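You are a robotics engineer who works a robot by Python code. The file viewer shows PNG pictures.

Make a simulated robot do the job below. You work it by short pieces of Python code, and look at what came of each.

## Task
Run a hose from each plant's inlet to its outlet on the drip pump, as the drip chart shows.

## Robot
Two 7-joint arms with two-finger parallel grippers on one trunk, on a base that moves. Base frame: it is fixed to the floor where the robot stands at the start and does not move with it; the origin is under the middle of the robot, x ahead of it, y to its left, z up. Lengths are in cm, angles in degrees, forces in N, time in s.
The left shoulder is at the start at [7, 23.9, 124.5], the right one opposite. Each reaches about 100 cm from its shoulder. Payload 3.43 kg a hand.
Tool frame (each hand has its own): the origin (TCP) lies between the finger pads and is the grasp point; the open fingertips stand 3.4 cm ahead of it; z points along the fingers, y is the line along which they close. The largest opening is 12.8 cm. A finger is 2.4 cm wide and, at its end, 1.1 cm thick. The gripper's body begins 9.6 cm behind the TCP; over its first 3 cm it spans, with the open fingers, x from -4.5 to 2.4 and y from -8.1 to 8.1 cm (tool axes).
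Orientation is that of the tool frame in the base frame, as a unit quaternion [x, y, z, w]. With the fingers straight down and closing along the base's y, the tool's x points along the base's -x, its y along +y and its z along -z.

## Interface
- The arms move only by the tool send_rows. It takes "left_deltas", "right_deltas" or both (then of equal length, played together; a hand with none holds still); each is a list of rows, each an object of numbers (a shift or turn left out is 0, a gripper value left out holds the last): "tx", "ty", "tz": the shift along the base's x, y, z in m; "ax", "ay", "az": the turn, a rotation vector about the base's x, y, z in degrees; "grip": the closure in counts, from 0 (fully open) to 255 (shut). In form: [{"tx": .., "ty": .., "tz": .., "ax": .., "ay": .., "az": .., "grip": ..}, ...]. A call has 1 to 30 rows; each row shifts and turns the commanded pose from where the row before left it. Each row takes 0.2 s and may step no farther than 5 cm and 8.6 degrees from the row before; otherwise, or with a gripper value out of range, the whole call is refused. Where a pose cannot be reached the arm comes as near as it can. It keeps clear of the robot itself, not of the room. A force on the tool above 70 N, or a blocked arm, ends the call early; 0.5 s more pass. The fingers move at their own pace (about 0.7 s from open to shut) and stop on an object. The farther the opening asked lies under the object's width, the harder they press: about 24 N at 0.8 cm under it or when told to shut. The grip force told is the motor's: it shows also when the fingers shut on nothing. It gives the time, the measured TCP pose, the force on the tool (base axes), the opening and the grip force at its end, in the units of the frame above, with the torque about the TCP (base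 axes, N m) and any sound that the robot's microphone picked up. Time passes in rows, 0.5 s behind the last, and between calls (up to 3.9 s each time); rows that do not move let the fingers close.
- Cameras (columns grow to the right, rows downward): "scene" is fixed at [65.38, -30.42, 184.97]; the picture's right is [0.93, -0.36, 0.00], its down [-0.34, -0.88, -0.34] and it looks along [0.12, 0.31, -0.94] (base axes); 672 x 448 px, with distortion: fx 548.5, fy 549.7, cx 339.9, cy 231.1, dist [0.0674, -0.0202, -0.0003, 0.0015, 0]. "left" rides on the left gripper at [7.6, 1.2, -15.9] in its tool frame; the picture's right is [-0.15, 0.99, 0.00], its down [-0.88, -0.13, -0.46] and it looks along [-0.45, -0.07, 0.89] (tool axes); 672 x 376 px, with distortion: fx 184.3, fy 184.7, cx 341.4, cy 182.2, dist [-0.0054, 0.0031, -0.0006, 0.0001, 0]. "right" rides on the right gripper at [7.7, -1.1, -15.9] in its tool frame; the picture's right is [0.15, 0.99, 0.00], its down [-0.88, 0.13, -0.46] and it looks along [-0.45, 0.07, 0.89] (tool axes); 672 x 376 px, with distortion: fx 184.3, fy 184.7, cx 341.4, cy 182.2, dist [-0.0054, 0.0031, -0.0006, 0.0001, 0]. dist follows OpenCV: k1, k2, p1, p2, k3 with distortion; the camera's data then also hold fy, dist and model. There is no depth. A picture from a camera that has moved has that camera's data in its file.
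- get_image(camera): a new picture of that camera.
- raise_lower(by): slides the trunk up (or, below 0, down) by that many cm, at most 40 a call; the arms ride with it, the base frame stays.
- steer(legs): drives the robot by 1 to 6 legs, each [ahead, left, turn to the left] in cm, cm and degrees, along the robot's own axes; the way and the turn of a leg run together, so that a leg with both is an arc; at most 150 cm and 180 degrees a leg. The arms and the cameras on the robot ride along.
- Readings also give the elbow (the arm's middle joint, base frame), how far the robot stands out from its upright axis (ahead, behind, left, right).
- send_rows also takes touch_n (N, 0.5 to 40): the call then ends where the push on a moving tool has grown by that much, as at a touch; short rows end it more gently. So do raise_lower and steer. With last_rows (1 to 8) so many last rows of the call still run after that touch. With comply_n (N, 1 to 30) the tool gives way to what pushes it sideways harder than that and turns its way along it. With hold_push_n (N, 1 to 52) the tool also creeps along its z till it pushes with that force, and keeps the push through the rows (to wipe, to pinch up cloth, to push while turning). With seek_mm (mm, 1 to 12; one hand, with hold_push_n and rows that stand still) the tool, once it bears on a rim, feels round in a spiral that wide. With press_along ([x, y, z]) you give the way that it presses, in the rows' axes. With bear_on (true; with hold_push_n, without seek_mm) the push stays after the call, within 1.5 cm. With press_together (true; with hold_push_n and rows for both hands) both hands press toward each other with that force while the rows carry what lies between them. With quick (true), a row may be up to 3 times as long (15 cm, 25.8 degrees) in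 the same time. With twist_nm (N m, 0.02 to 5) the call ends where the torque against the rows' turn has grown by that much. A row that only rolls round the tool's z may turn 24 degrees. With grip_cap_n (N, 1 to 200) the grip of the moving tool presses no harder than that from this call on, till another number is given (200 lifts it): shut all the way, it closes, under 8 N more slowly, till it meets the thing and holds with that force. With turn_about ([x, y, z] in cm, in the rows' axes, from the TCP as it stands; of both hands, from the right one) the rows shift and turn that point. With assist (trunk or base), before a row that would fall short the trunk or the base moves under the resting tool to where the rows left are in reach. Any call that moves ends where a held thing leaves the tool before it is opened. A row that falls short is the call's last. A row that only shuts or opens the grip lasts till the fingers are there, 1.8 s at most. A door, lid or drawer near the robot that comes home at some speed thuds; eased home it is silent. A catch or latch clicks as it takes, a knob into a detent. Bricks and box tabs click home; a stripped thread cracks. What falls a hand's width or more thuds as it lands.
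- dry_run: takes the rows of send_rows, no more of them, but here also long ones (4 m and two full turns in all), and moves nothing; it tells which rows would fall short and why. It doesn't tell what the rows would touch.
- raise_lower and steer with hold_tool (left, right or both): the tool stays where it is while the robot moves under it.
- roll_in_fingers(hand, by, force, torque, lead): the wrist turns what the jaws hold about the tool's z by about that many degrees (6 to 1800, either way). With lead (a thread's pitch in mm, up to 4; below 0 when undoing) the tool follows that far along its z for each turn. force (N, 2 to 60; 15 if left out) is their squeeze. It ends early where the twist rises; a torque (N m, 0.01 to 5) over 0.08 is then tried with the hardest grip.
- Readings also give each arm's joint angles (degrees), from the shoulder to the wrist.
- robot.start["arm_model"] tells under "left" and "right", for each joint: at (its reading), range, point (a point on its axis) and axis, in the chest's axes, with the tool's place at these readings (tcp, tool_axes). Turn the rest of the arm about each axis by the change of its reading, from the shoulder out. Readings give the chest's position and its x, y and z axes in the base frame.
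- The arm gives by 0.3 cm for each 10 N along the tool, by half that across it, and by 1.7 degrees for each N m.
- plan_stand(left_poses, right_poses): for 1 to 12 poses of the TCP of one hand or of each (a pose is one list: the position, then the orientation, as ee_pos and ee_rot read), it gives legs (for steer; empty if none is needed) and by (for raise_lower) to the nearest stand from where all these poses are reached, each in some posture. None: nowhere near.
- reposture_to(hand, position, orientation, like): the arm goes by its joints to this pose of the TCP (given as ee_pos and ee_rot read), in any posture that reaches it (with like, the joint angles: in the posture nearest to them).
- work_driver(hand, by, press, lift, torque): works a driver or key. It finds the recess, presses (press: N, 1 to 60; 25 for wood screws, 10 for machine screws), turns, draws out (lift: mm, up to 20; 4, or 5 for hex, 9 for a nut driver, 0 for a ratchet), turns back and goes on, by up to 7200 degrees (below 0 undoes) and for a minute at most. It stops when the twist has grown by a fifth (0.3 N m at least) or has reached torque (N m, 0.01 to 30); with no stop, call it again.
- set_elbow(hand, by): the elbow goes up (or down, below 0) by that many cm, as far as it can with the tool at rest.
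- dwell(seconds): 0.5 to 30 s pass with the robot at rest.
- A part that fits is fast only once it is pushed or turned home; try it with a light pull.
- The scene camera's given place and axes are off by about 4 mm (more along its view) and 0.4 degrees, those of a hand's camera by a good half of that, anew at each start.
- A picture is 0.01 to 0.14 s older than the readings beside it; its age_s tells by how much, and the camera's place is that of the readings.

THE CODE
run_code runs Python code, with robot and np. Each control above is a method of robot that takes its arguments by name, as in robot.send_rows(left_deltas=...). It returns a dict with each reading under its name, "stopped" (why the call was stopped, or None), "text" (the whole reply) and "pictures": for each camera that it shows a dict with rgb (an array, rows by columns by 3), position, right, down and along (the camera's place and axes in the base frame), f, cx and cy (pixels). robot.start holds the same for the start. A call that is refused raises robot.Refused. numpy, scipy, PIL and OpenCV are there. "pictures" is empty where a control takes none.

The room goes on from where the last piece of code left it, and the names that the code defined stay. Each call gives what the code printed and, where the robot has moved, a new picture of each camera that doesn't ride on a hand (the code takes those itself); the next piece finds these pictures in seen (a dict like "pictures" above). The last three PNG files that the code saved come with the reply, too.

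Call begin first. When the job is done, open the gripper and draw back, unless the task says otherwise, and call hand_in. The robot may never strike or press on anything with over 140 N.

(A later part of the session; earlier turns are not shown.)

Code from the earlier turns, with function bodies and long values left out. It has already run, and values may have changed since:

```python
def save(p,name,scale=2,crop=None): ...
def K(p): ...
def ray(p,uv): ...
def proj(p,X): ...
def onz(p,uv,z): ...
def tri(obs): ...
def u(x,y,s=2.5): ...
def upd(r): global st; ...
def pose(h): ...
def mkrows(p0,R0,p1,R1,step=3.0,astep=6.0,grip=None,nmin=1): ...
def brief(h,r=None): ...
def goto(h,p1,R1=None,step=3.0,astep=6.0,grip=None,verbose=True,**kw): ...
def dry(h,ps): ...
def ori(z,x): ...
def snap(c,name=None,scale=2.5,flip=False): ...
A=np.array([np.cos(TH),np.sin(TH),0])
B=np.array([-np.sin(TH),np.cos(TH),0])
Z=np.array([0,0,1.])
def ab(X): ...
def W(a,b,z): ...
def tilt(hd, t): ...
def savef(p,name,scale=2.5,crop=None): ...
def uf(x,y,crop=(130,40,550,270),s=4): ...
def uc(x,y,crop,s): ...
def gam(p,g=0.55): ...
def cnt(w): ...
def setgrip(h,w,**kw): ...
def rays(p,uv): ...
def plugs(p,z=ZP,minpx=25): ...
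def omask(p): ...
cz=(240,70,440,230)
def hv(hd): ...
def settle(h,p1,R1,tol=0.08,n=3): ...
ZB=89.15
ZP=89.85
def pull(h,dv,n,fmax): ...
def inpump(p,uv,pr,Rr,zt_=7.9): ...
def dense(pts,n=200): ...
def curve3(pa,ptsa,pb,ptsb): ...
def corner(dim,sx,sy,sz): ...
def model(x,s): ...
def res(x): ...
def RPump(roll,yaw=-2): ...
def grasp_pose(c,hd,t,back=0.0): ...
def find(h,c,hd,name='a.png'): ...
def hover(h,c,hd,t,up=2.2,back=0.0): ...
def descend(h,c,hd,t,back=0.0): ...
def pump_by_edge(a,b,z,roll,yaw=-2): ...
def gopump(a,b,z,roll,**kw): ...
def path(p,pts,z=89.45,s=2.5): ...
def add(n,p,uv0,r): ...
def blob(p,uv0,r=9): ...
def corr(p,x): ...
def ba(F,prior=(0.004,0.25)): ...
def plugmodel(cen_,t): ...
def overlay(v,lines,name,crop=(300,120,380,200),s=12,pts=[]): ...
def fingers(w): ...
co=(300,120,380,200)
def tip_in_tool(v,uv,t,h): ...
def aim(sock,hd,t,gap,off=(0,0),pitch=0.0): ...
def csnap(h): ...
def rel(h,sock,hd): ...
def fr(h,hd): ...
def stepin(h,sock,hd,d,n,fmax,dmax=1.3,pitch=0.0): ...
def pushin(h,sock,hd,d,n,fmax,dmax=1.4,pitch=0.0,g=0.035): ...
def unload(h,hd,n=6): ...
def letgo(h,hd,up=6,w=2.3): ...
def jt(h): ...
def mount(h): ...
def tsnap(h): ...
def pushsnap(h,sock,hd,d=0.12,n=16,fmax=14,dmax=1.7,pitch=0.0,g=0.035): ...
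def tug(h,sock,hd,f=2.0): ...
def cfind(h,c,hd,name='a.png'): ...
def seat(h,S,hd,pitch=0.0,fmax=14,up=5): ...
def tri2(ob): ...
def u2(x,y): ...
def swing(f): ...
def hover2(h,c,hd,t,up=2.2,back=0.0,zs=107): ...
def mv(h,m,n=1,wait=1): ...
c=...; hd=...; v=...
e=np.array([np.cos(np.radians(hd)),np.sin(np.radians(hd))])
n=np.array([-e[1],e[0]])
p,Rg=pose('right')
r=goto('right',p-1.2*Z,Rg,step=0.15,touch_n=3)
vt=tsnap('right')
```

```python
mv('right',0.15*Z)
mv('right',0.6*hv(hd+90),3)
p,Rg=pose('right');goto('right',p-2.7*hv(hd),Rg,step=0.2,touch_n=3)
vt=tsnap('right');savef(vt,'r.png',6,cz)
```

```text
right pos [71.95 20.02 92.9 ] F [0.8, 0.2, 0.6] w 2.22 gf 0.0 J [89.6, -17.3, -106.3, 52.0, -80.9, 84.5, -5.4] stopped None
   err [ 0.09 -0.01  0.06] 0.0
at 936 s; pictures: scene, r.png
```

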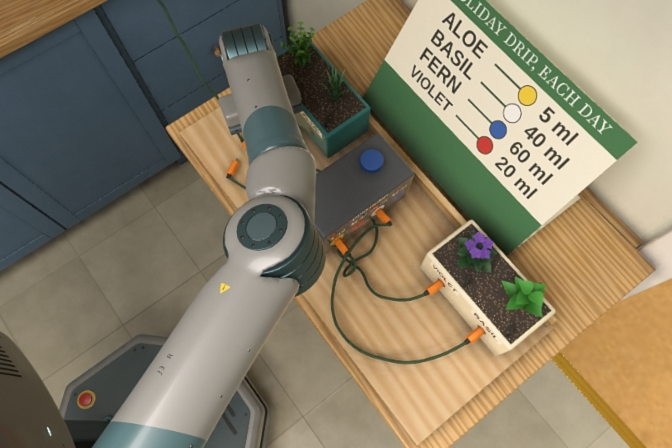

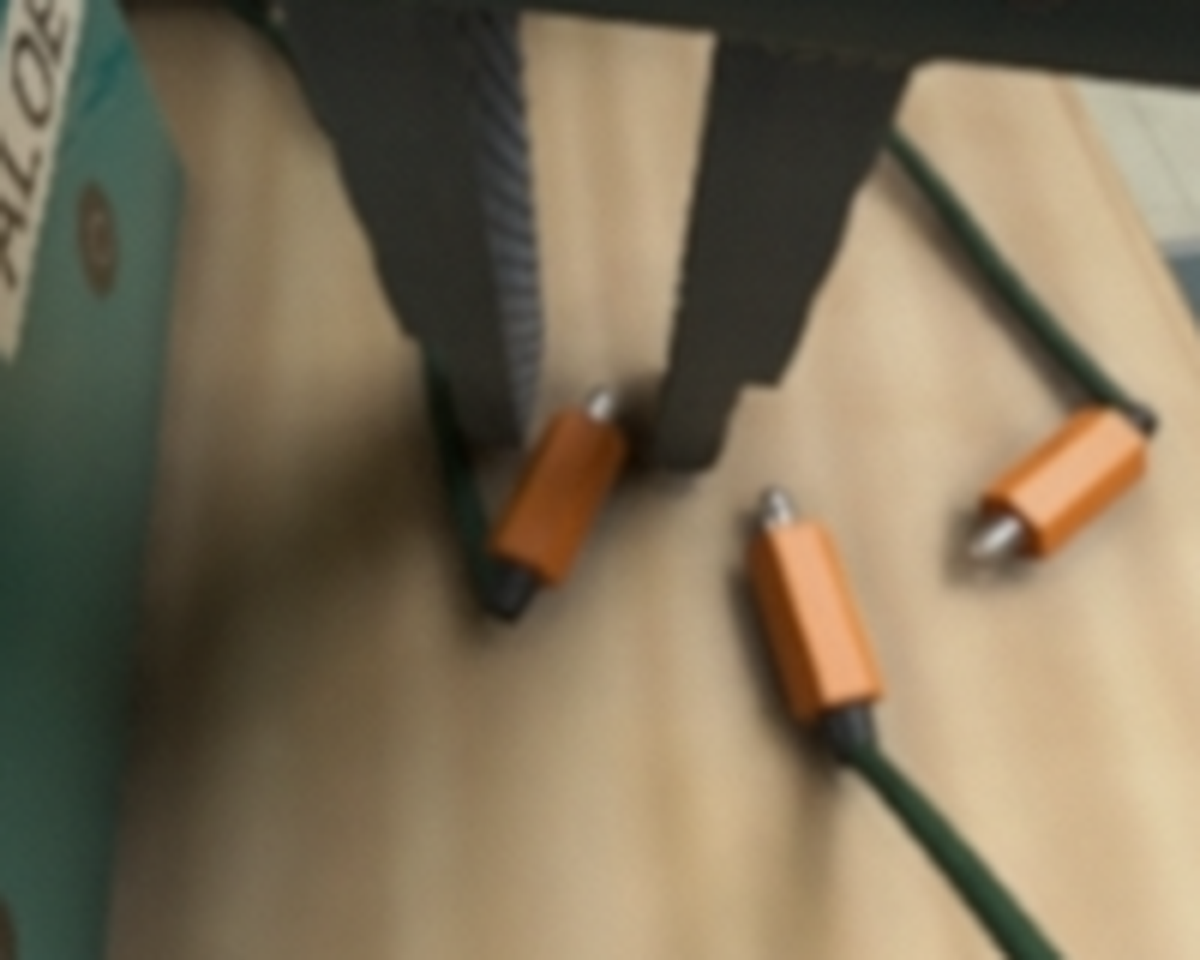

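```python
p,Rg=pose('right');hd2=-122
tipc=p+Rg.apply([0,0,3.0])-0.9*hv(hd)-0.15*hv(hd+90)   # point near rear of the pads
tipc2=tipc-0.7*hv(hd2);R2=tilt(hd2,5)
p2=tipc2+0.9*hv(hd2)-R2.apply([0,0,3.0]);p2[2]=p[2]-0.03
r=dry('right',[(p2,R2)])
if 'every row' in r['text']:
    goto('right',p2,R2,step=0.15,astep=2.5,touch_n=3)
vt=tsnap('right');savef(vt,'r.png',6,cz)
```

```text
every row is in reach
right pos [71.81 20.52 92.85] F [-0.8, 0.5, -0.1] w 2.22 gf 0.0 J [89.7, -16.2, -105.8, 53.8, -80.6, 81.9, 10.3] stopped None
   err [ 0.01 -0.05 -0.02] 0.57
at 938 s; pictures: scene, r.png
```

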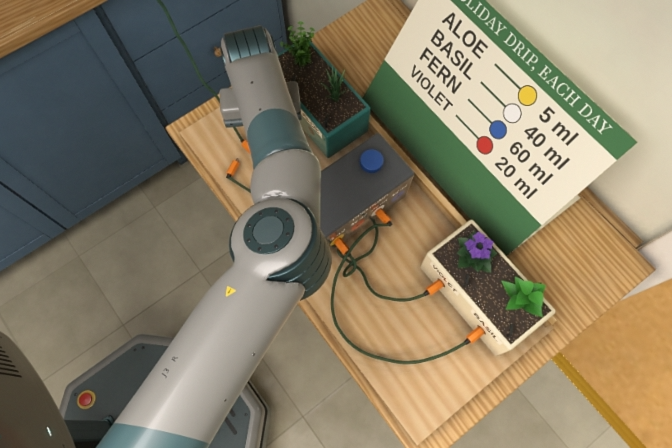

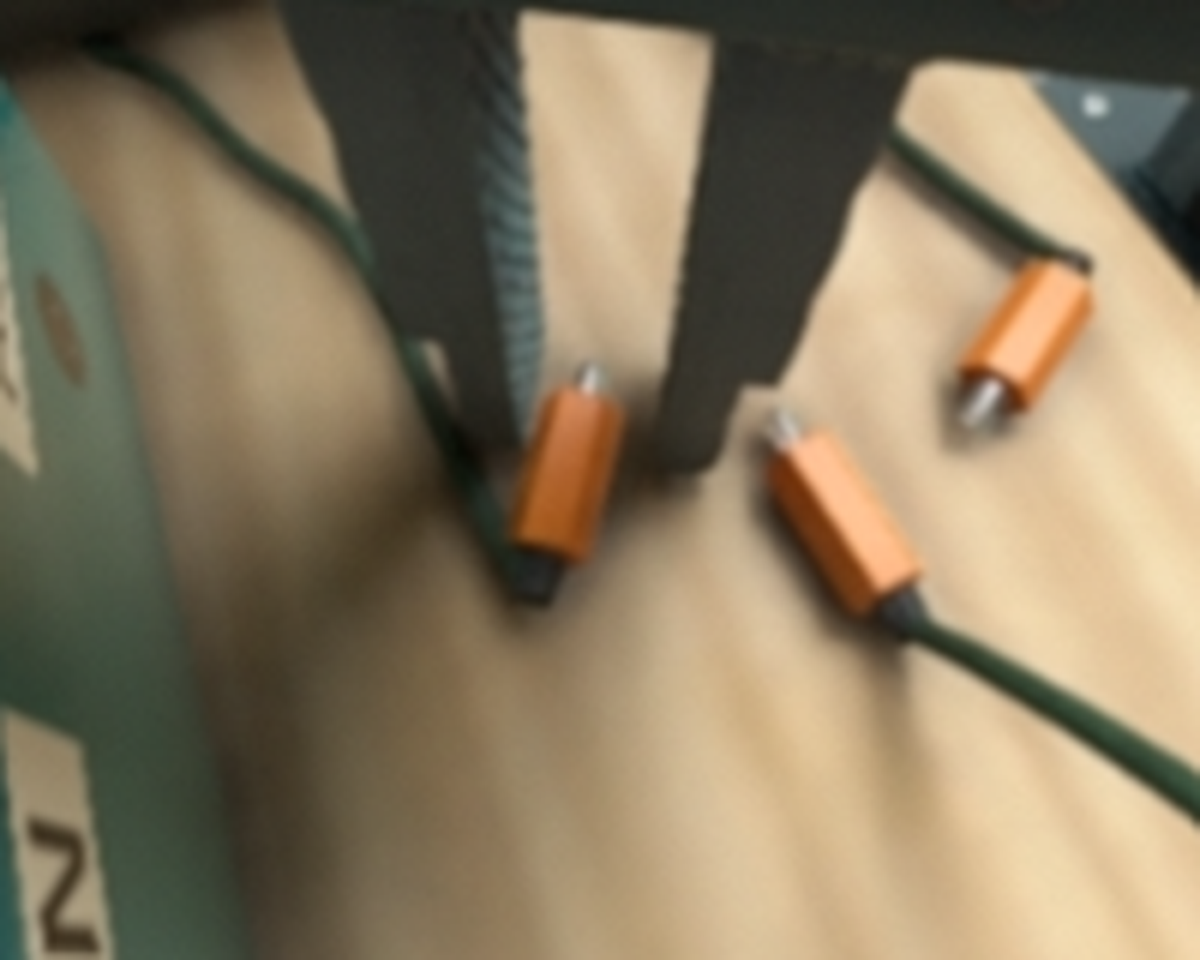

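```python
p,Rg=pose('right');r=goto('right',p-0.7*Z,Rg,step=0.12,touch_n=3,verbose=False)
upd(robot.send_rows(right_deltas=[{'tz':0.0008}]));r=setgrip('right',0)
if 1.2<r['right_width']<1.6:
    p,Rg=pose('right');goto('right',p+3*Z-0.5*B,Rg,step=0.4,touch_n=4,verbose=False)
    r=goto('right',W(76,-7.5,104),Rg,step=0.5,touch_n=4)
    vt=tsnap('right');savef(vt,'r0.png',6,cz)
```

```text
right pos [71.71 20.54 92.69] F [0.5, -2.0, 0.1] w 1.2 gf 24.4 J [89.5, -16.1, -105.9, 53.9, -80.6, 81.8, 10.4] stopped None
at 940 s; pictures: scene
```

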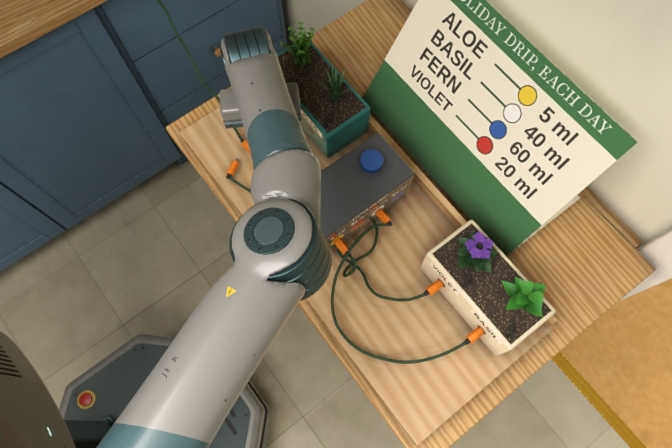

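```python
vt=tsnap('right');savef(vt,'r0.png',6,cz)
```

```text
at 940 s; pictures: r0.png
```

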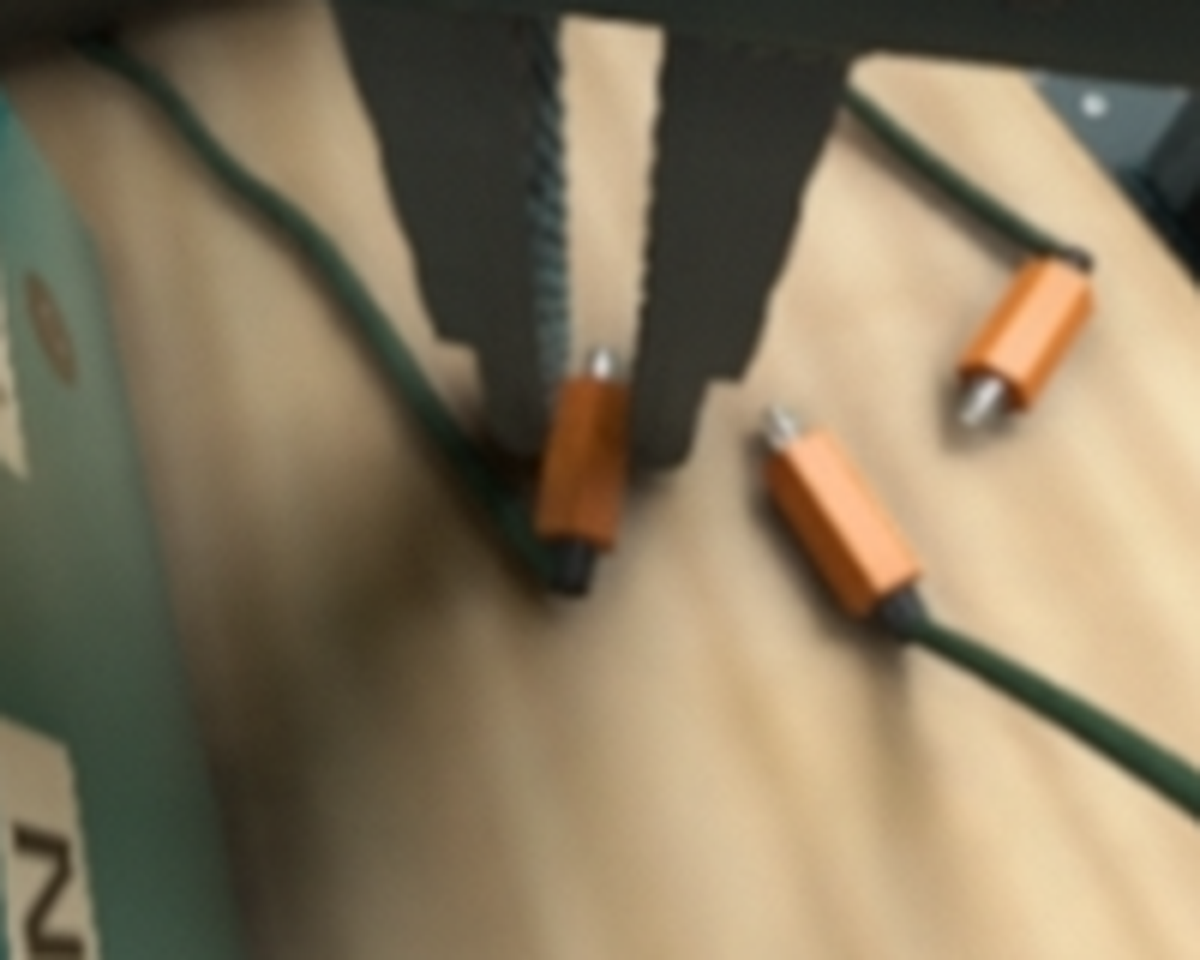

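```python
p,Rg=pose('right');goto('right',p+3*Z-0.7*B,Rg,step=0.4,touch_n=4,verbose=False)
r=goto('right',W(76,-7.5,104),Rg,step=0.5,touch_n=4)
vt=tsnap('right');savef(vt,'r0.png',6,cz)
if not r['stopped']:
    r=goto('right',W(76.5,-7.5,104.5),tilt(-60,5),step=0.5,astep=4,touch_n=4)
    vt=tsnap('right');savef(vt,'r1.png',6,cz)
if not r['stopped']:
    r=goto('right',W(77,-7,104.5),tilt(15,5),step=0.5,astep=4,touch_n=4)
    vt=tsnap('right');savef(vt,'r2.png',6,cz)
```

```text
right pos [ 74.91  14.91 103.9 ] F [0.9, -0.7, 0.5] w 1.2 gf 23.9 J [99.2, -6.4, -100.8, 64.9, -76.3, 88.1, 10.9] stopped None
   err [ 0.04 -0.14 -0.1 ] 0.19
right pos [ 75.4   15.04 104.33] F [1.9, -1.9, -2.0] w 1.2 gf 24.0 J [98.9, -6.3, -99.2, 66.5, -80.7, 88.9, -28.1] stopped stopped in row 13 (right hand): the force on the tool changed by as much as was asked; the commanded pose now lies on the row's line, as far along as the tool got
   err [ 0.05 -0.15 -0.17] 20.56
at 950 s; pictures: scene, r0.png, r1.png
```

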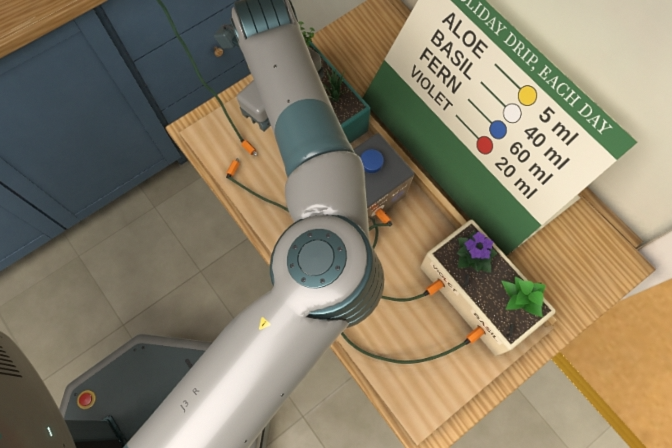

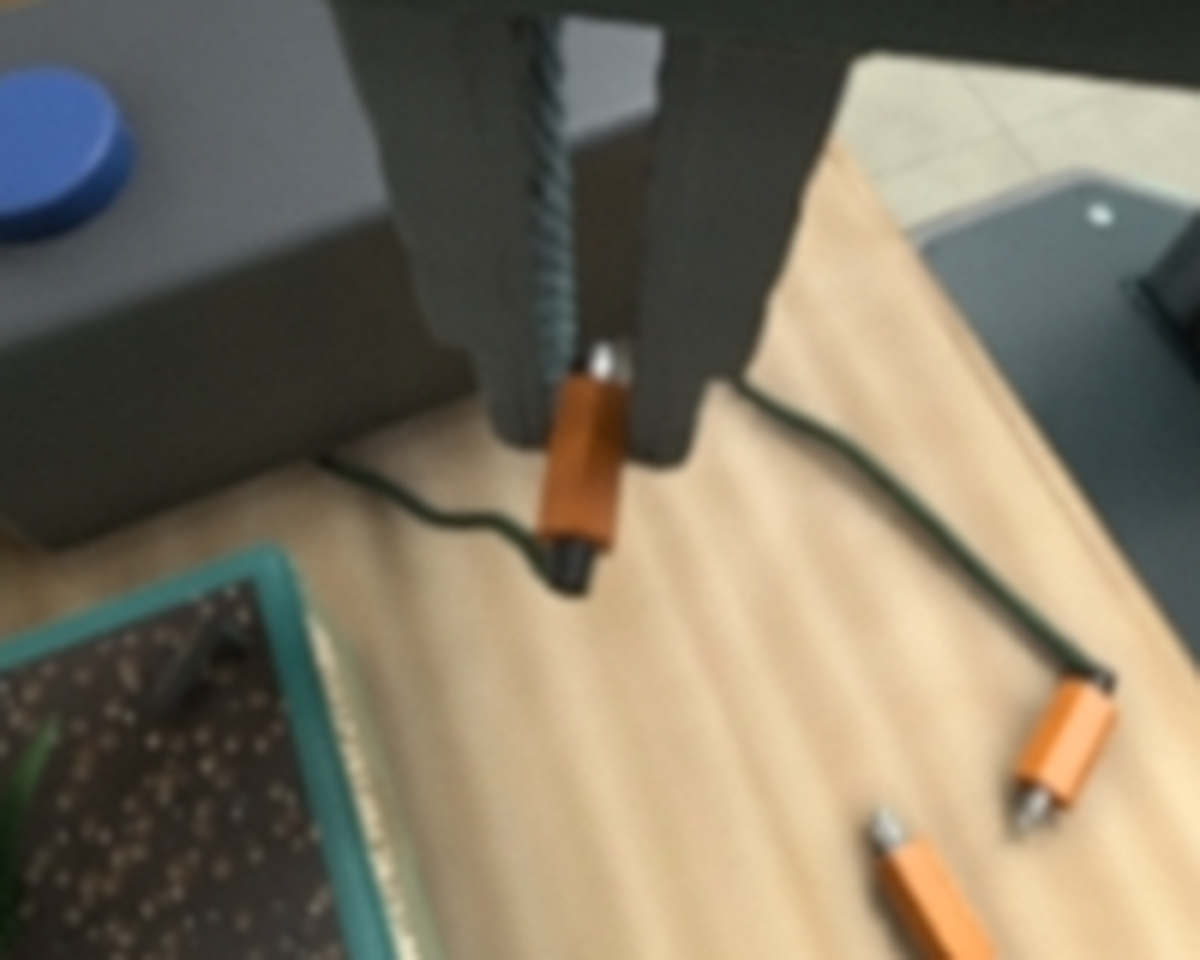

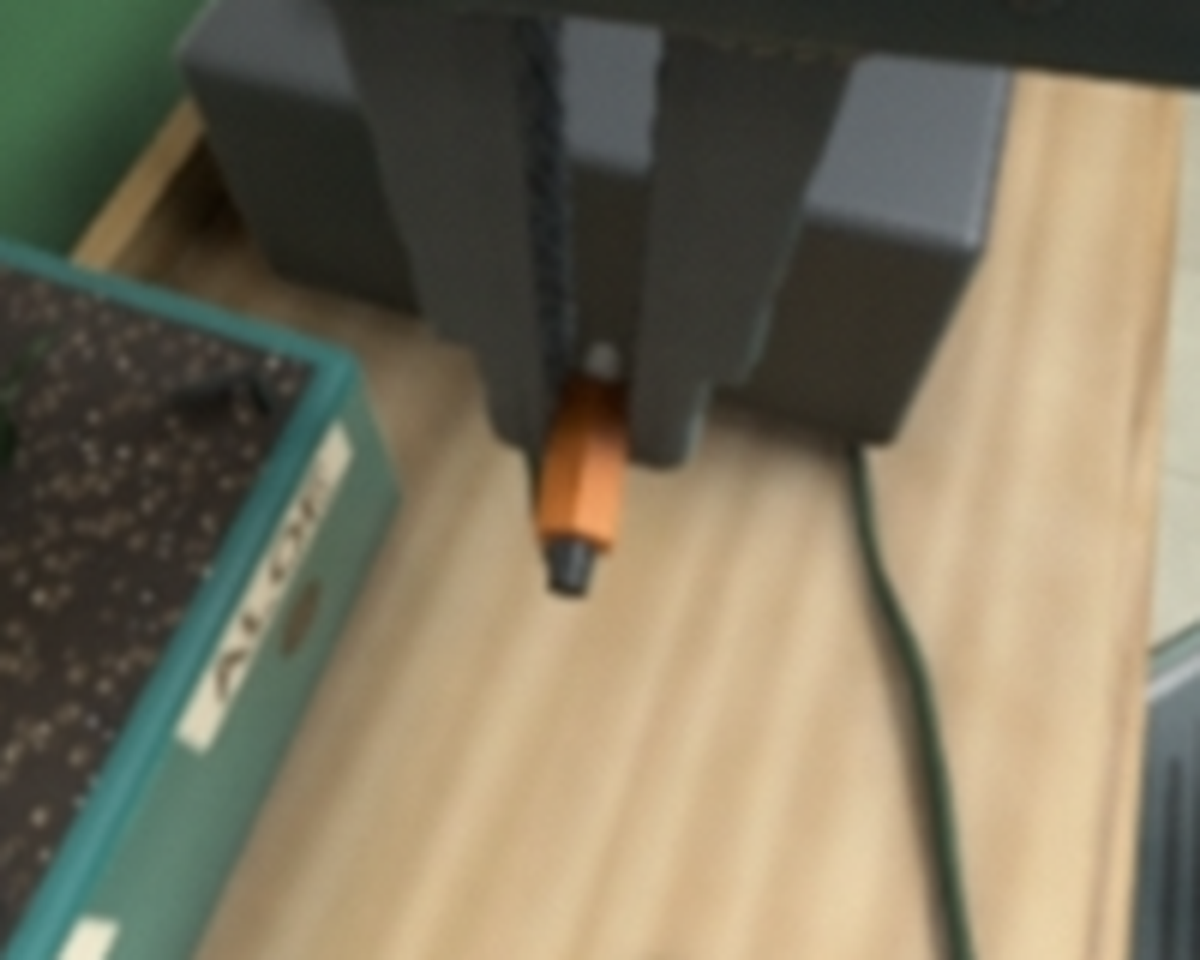

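```python
p,Rg=pose('right')
r=dry('right',[(W(77,-7.5,101.5),tilt(-40,5)),(W(77.3,-6,101),tilt(28,5)),(W(76.2,-0.9,92.6),tilt(28,5)),(W(74.8,-1.6,92.6),tilt(28,8))])
if 'every row' in r['text']:
    goto('right',p-2*Z,Rg,step=0.5,verbose=False)
    r=goto('right',W(77,-7.5,102),tilt(-30,5),step=0.5,astep=4,touch_n=4)
    if not r['stopped']: r=goto('right',W(77.3,-6,101.5),tilt(28,5),step=0.5,astep=4,touch_n=4)
    vt=tsnap('right');savef(vt,'r1.png',6,cz)
    if not r['stopped']: r=goto('right',W(76.2,-1.0,94),tilt(28,5),step=0.5,astep=4,touch_n=4)
    vt=tsnap('right');savef(vt,'r2.png',6,cz)
```

```text
every row is in reach
right pos [ 75.9   15.28 101.86] F [-0.4, 1.1, 0.3] w 1.2 gf 24.3 J [96.2, -4.0, -98.5, 70.9, -86.3, 84.5, -76.0] stopped None
   err [ 0.07 -0.06 -0.14] 0.27
right pos [ 75.55  16.98 101.67] F [0.4, 0.2, -0.2] w 1.2 gf 23.9 J [94.3, -3.8, -96.0, 70.3, -87.5, 82.2, -134.0] stopped None
   err [-0.13  0.12  0.17] 0.31
right pos [73.24 21.47 94.13] F [-1.2, 2.0, 2.9] w 1.2 gf 23.7 J [88.1, -10.7, -99.1, 62.9, -91.4, 77.4, -134.1] stopped stopped in row 19 (right hand): the force on the tool changed by as much as was asked; the commanded pose now lies on the row's line, as far along as the tool got
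   err [0.08 0.15 0.13] 0.16
at 963 s; pictures: scene, r1.png, r2.png
```

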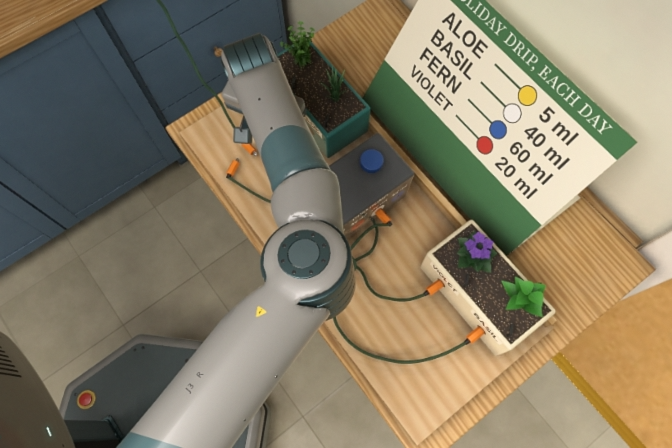

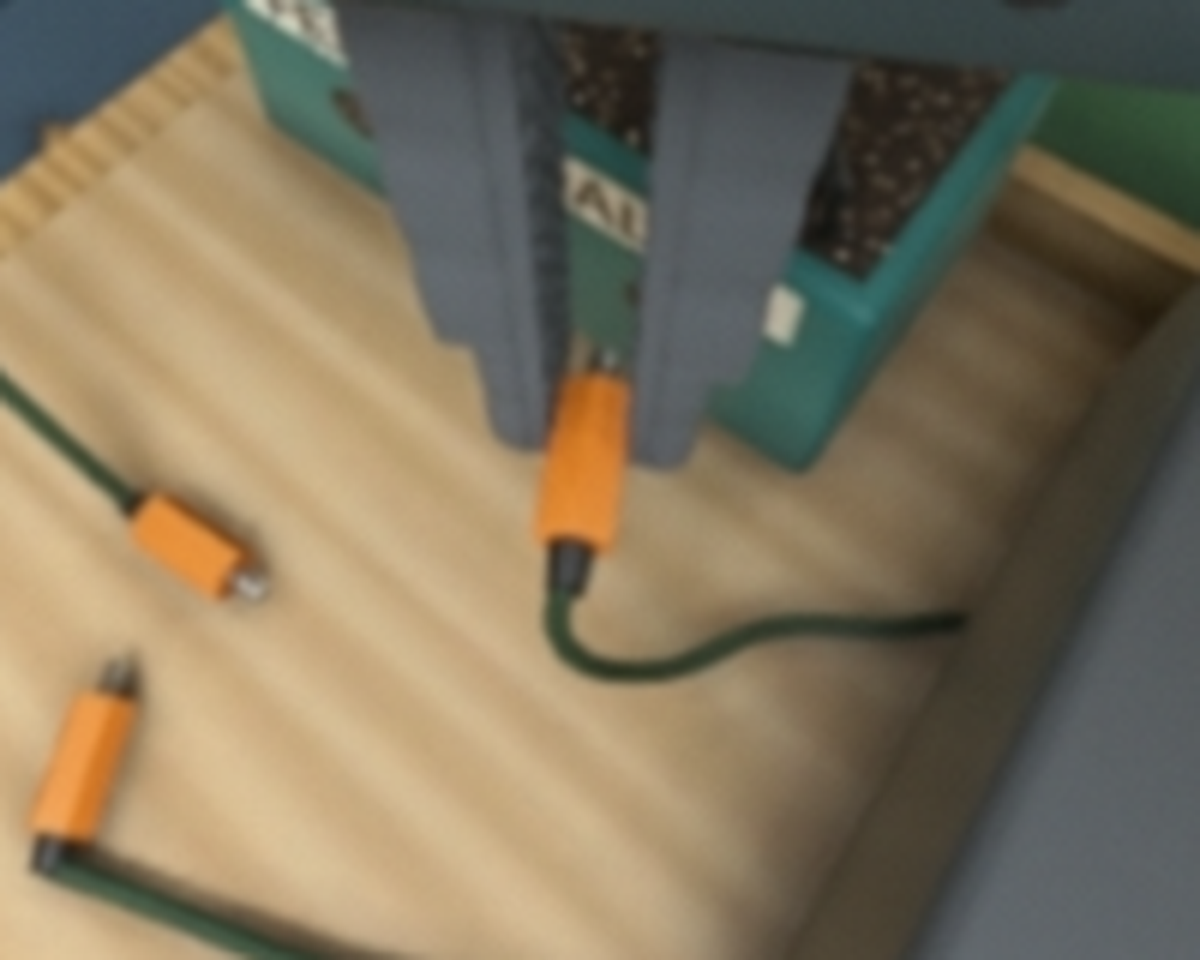

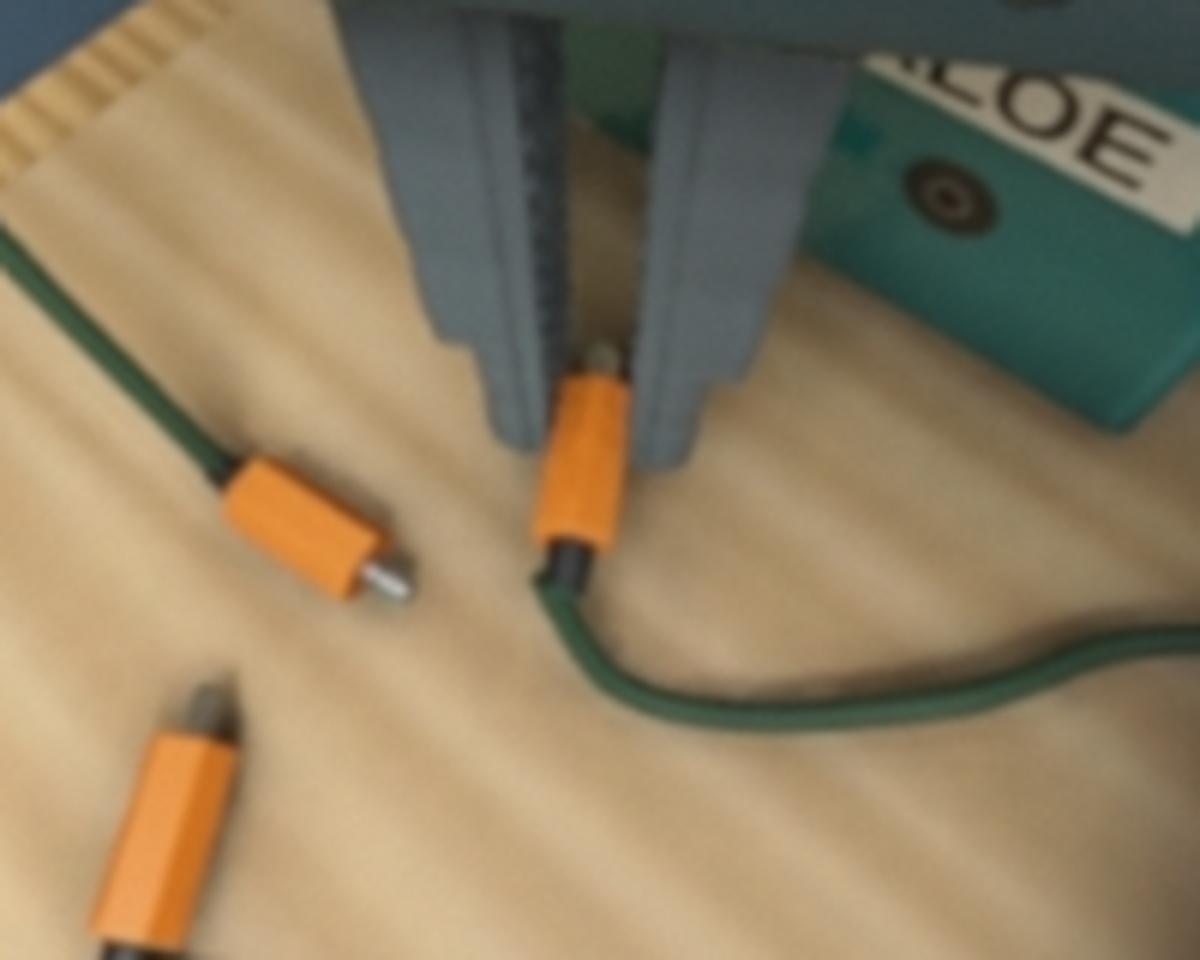

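```python
p,Rg=pose('right')
goto('right',p+1.5*Z+0.5*B,Rg,step=0.3)
vt=tsnap('right');savef(vt,'r0.png',6,cz)
p,Rg=pose('right')
r=goto('right',p+1.8*B+1.2*A,Rg,step=0.2,touch_n=3)
vt=tsnap('right');savef(vt,'r1.png',6,cz)
p,Rg=pose('right')
r=goto('right',np.array([p[0],p[1],92.4]),Rg,step=0.2,touch_n=2.5)
vt=tsnap('right');savef(vt,'r2.png',6,cz)
```

```text
right pos [73.03 21.87 95.54] F [-0.1, 0.5, 0.0] w 1.2 gf 24.5 J [89.2, -11.2, -98.5, 62.6, -90.7, 78.4, -134.2] stopped None
   err [-0.06 -0.08 -0.09] 0.3
right pos [73.83 23.81 95.53] F [0.5, -0.8, -0.4] w 1.2 gf 24.0 J [88.6, -14.8, -98.2, 55.1, -90.1, 78.8, -138.2] stopped None
   err [ 0.18 -0.13 -0.01] 0.0
right pos [73.78 23.89 92.65] F [-0.5, 0.6, 1.1] w 1.2 gf 24.4 J [86.3, -15.2, -99.5, 53.9, -91.4, 77.0, -138.5] stopped stopped in row 16 (right hand): the force on the tool changed by as much as was asked; the commanded pose now lies on the row's line, as far along as the tool got
   err [-0.05  0.08  0.25] 0.28
at 971 s; pictures: scene, r0.png, r1.png, r2.png
```

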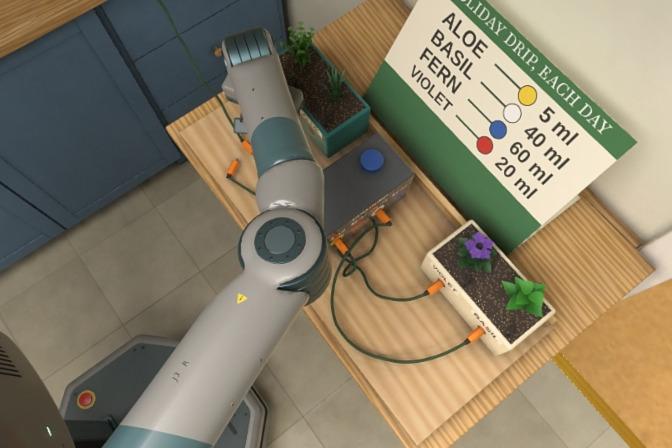

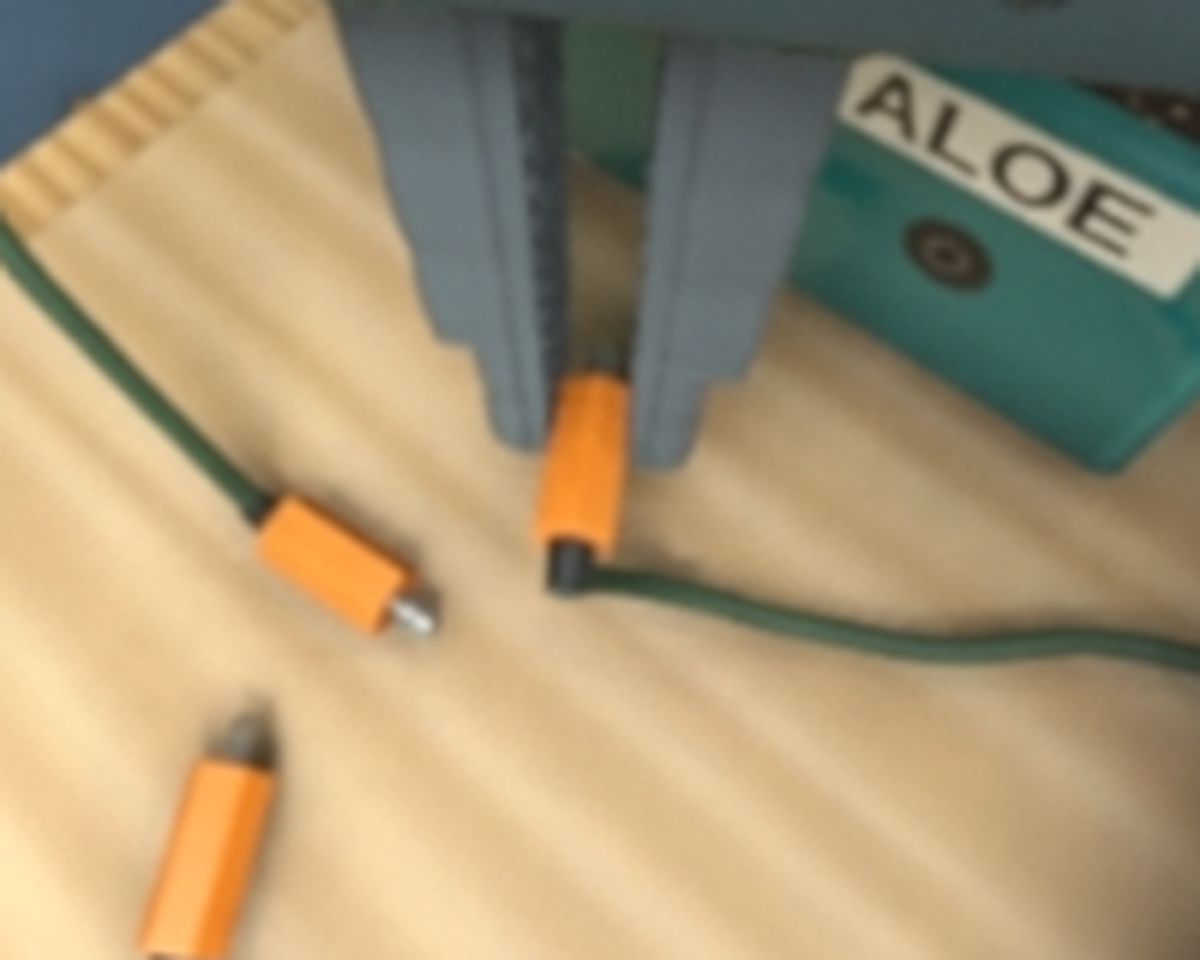

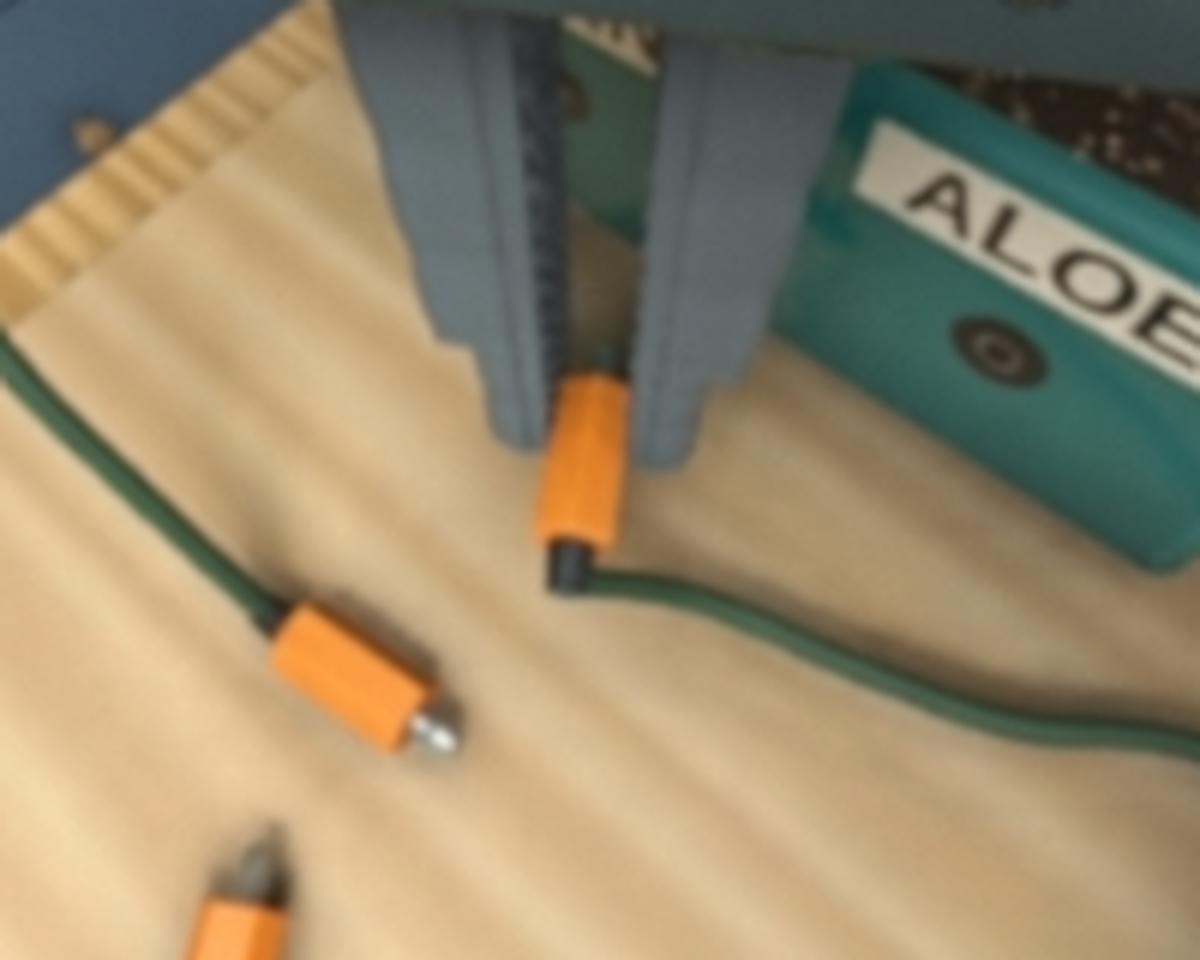

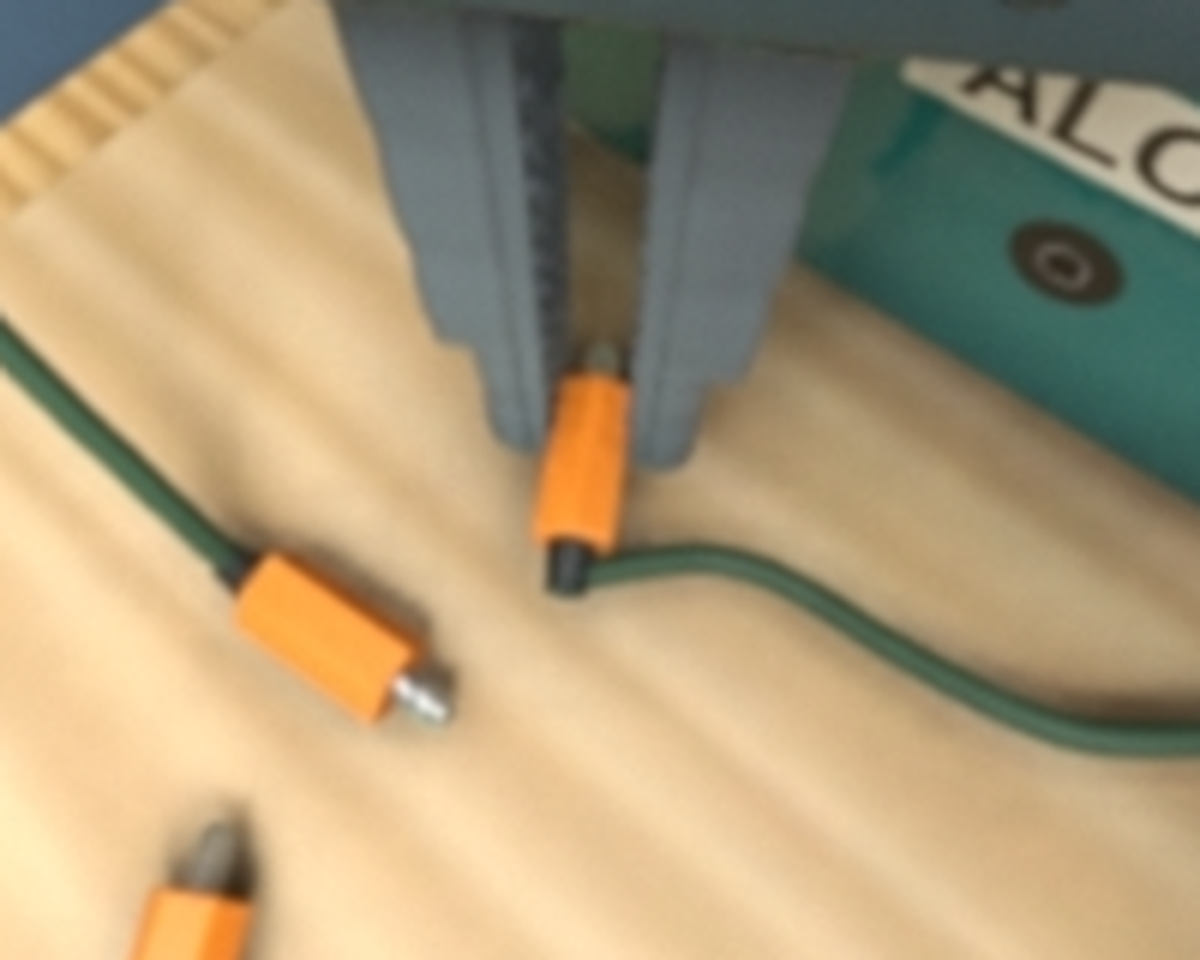

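```python
mv('right',0.12*Z);setgrip('right',1.85)
vt=tsnap('right');savef(vt,'r0.png',6,cz)
p,Rg=pose('right');hd=28
tipc=p+Rg.apply([0,0,3.0]);R2=tilt(hd,8);p2=tipc-1.45*hv(hd)-R2.apply([0,0,3.0]);p2[2]=p[2]+0.08
goto('right',p2,R2,step=0.2,astep=1,touch_n=3)
vt=tsnap('right');savef(vt,'r.png',12,co)
```

```text
right pos [73.75 23.85 92.69] F [0.0, -0.3, 0.3] w 1.88 gf 0.1 J [86.4, -15.2, -99.5, 54.0, -91.3, 77.0, -138.4] stopped None
right pos [72.58 22.76 92.75] F [-0.8, 0.1, -0.5] w 1.89 gf 0.0 J [87.3, -11.5, -100.4, 64.2, -94.5, 74.2, -131.2] stopped None
   err [-0.03  0.05 -0.02] 0.23
at 975 s; pictures: scene, r0.png, r.png
```

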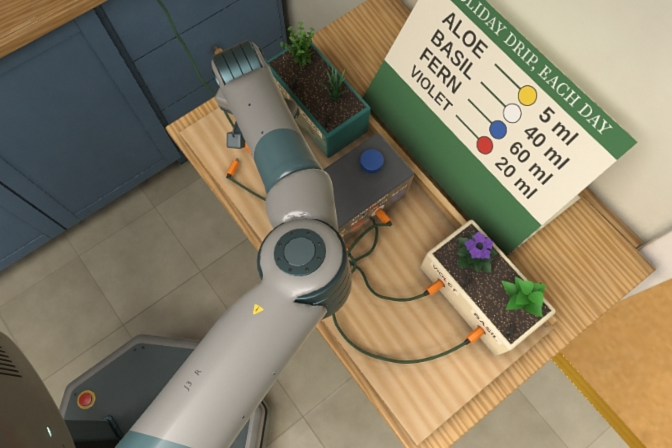

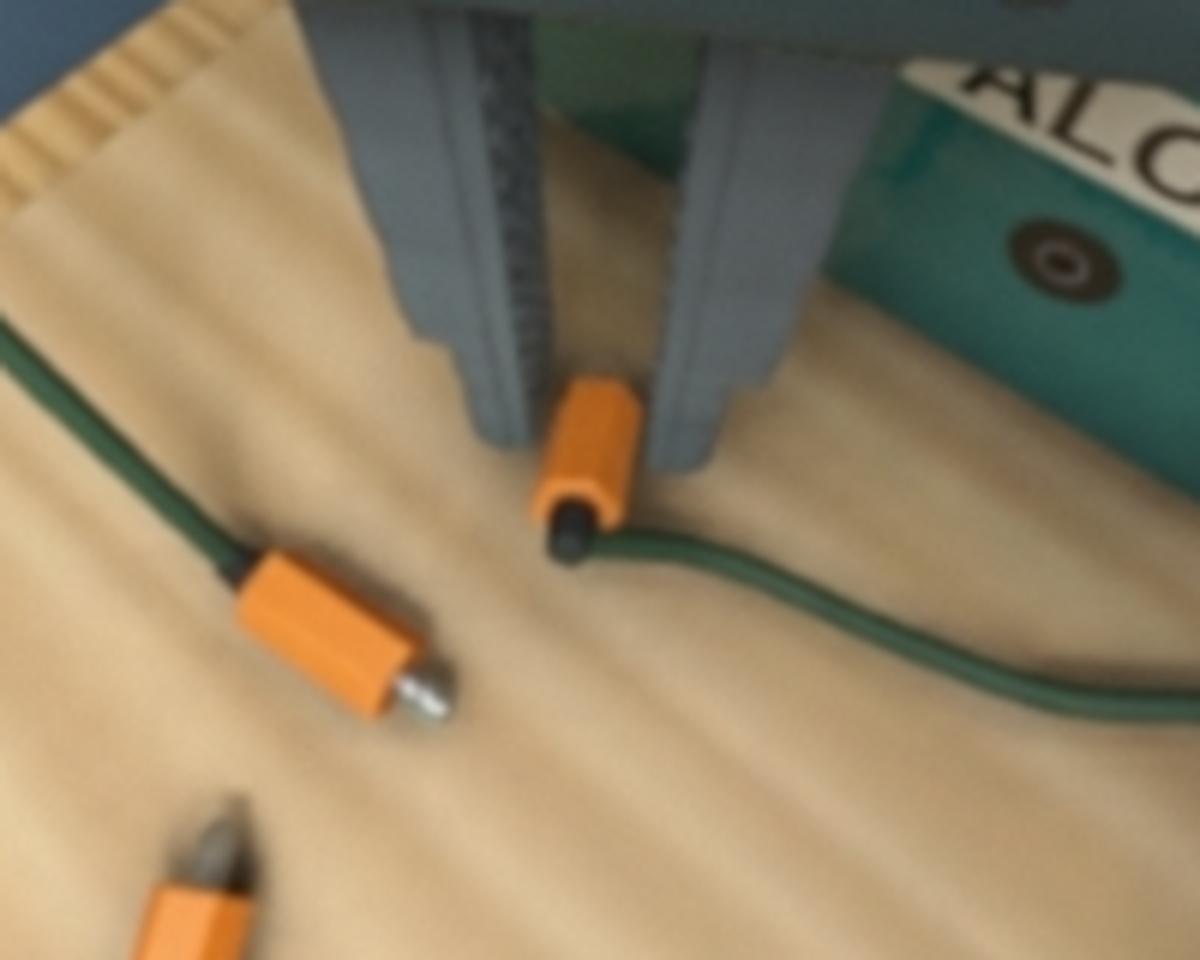

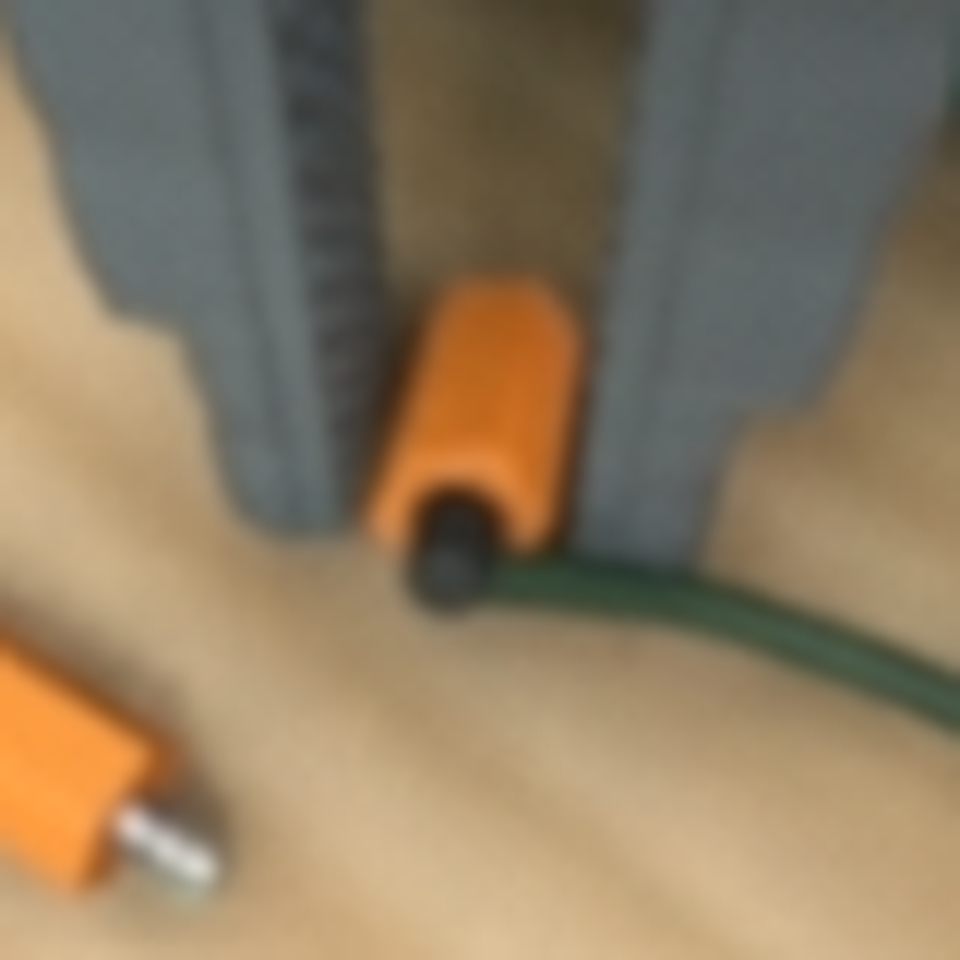

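```python
mv('right',0.7*Z,3);r=setgrip('right',0)
vt=tsnap('right');savef(vt,'r0.png',12,co)
for i in range(14):
    r=mv('right',-0.1*Z,1,2);print(ab(pose('right')[0]),fr('right',hd),r['right_width'])
    if fr('right',hd)[2]>12: break
vt=tsnap('right');savef(vt,'r.png',12,co)
```

```text
right pos [72.56 22.8  93.44] F [0.2, -0.8, 0.7] w 1.32 gf 23.7 J [87.9, -11.3, -100.1, 64.5, -94.1, 74.7, -131.2] stopped None
[76.06  0.59 93.44] [-0.57  0.85  0.8 ] 1.32
[76.16  0.61 93.56] [-1.06 -0.21  4.9 ] 1.32
[76.17  0.63 93.56] [-1.06 -0.92  5.1 ] 1.32
[76.17  0.63 93.55] [-1.13 -0.71  6.6 ] 1.32
[76.17  0.62 93.54] [-0.28 -0.28  8.7 ] 1.32
[76.15  0.62 93.53] [ 0.92 -1.34 11.6 ] 1.31
[75.91  0.66 93.37] [-2.47  0.78  9.2 ] 1.2
[75.94  0.66 93.36] [-1.27  1.56 10.1 ] 1.21
[75.96  0.65 93.35] [-1.13  0.71 10.5 ] 1.21
[75.96  0.63 93.23] [-1.06  1.91 12.5 ] 1.21
at 983 s; pictures: scene, r0.png, r.png
```

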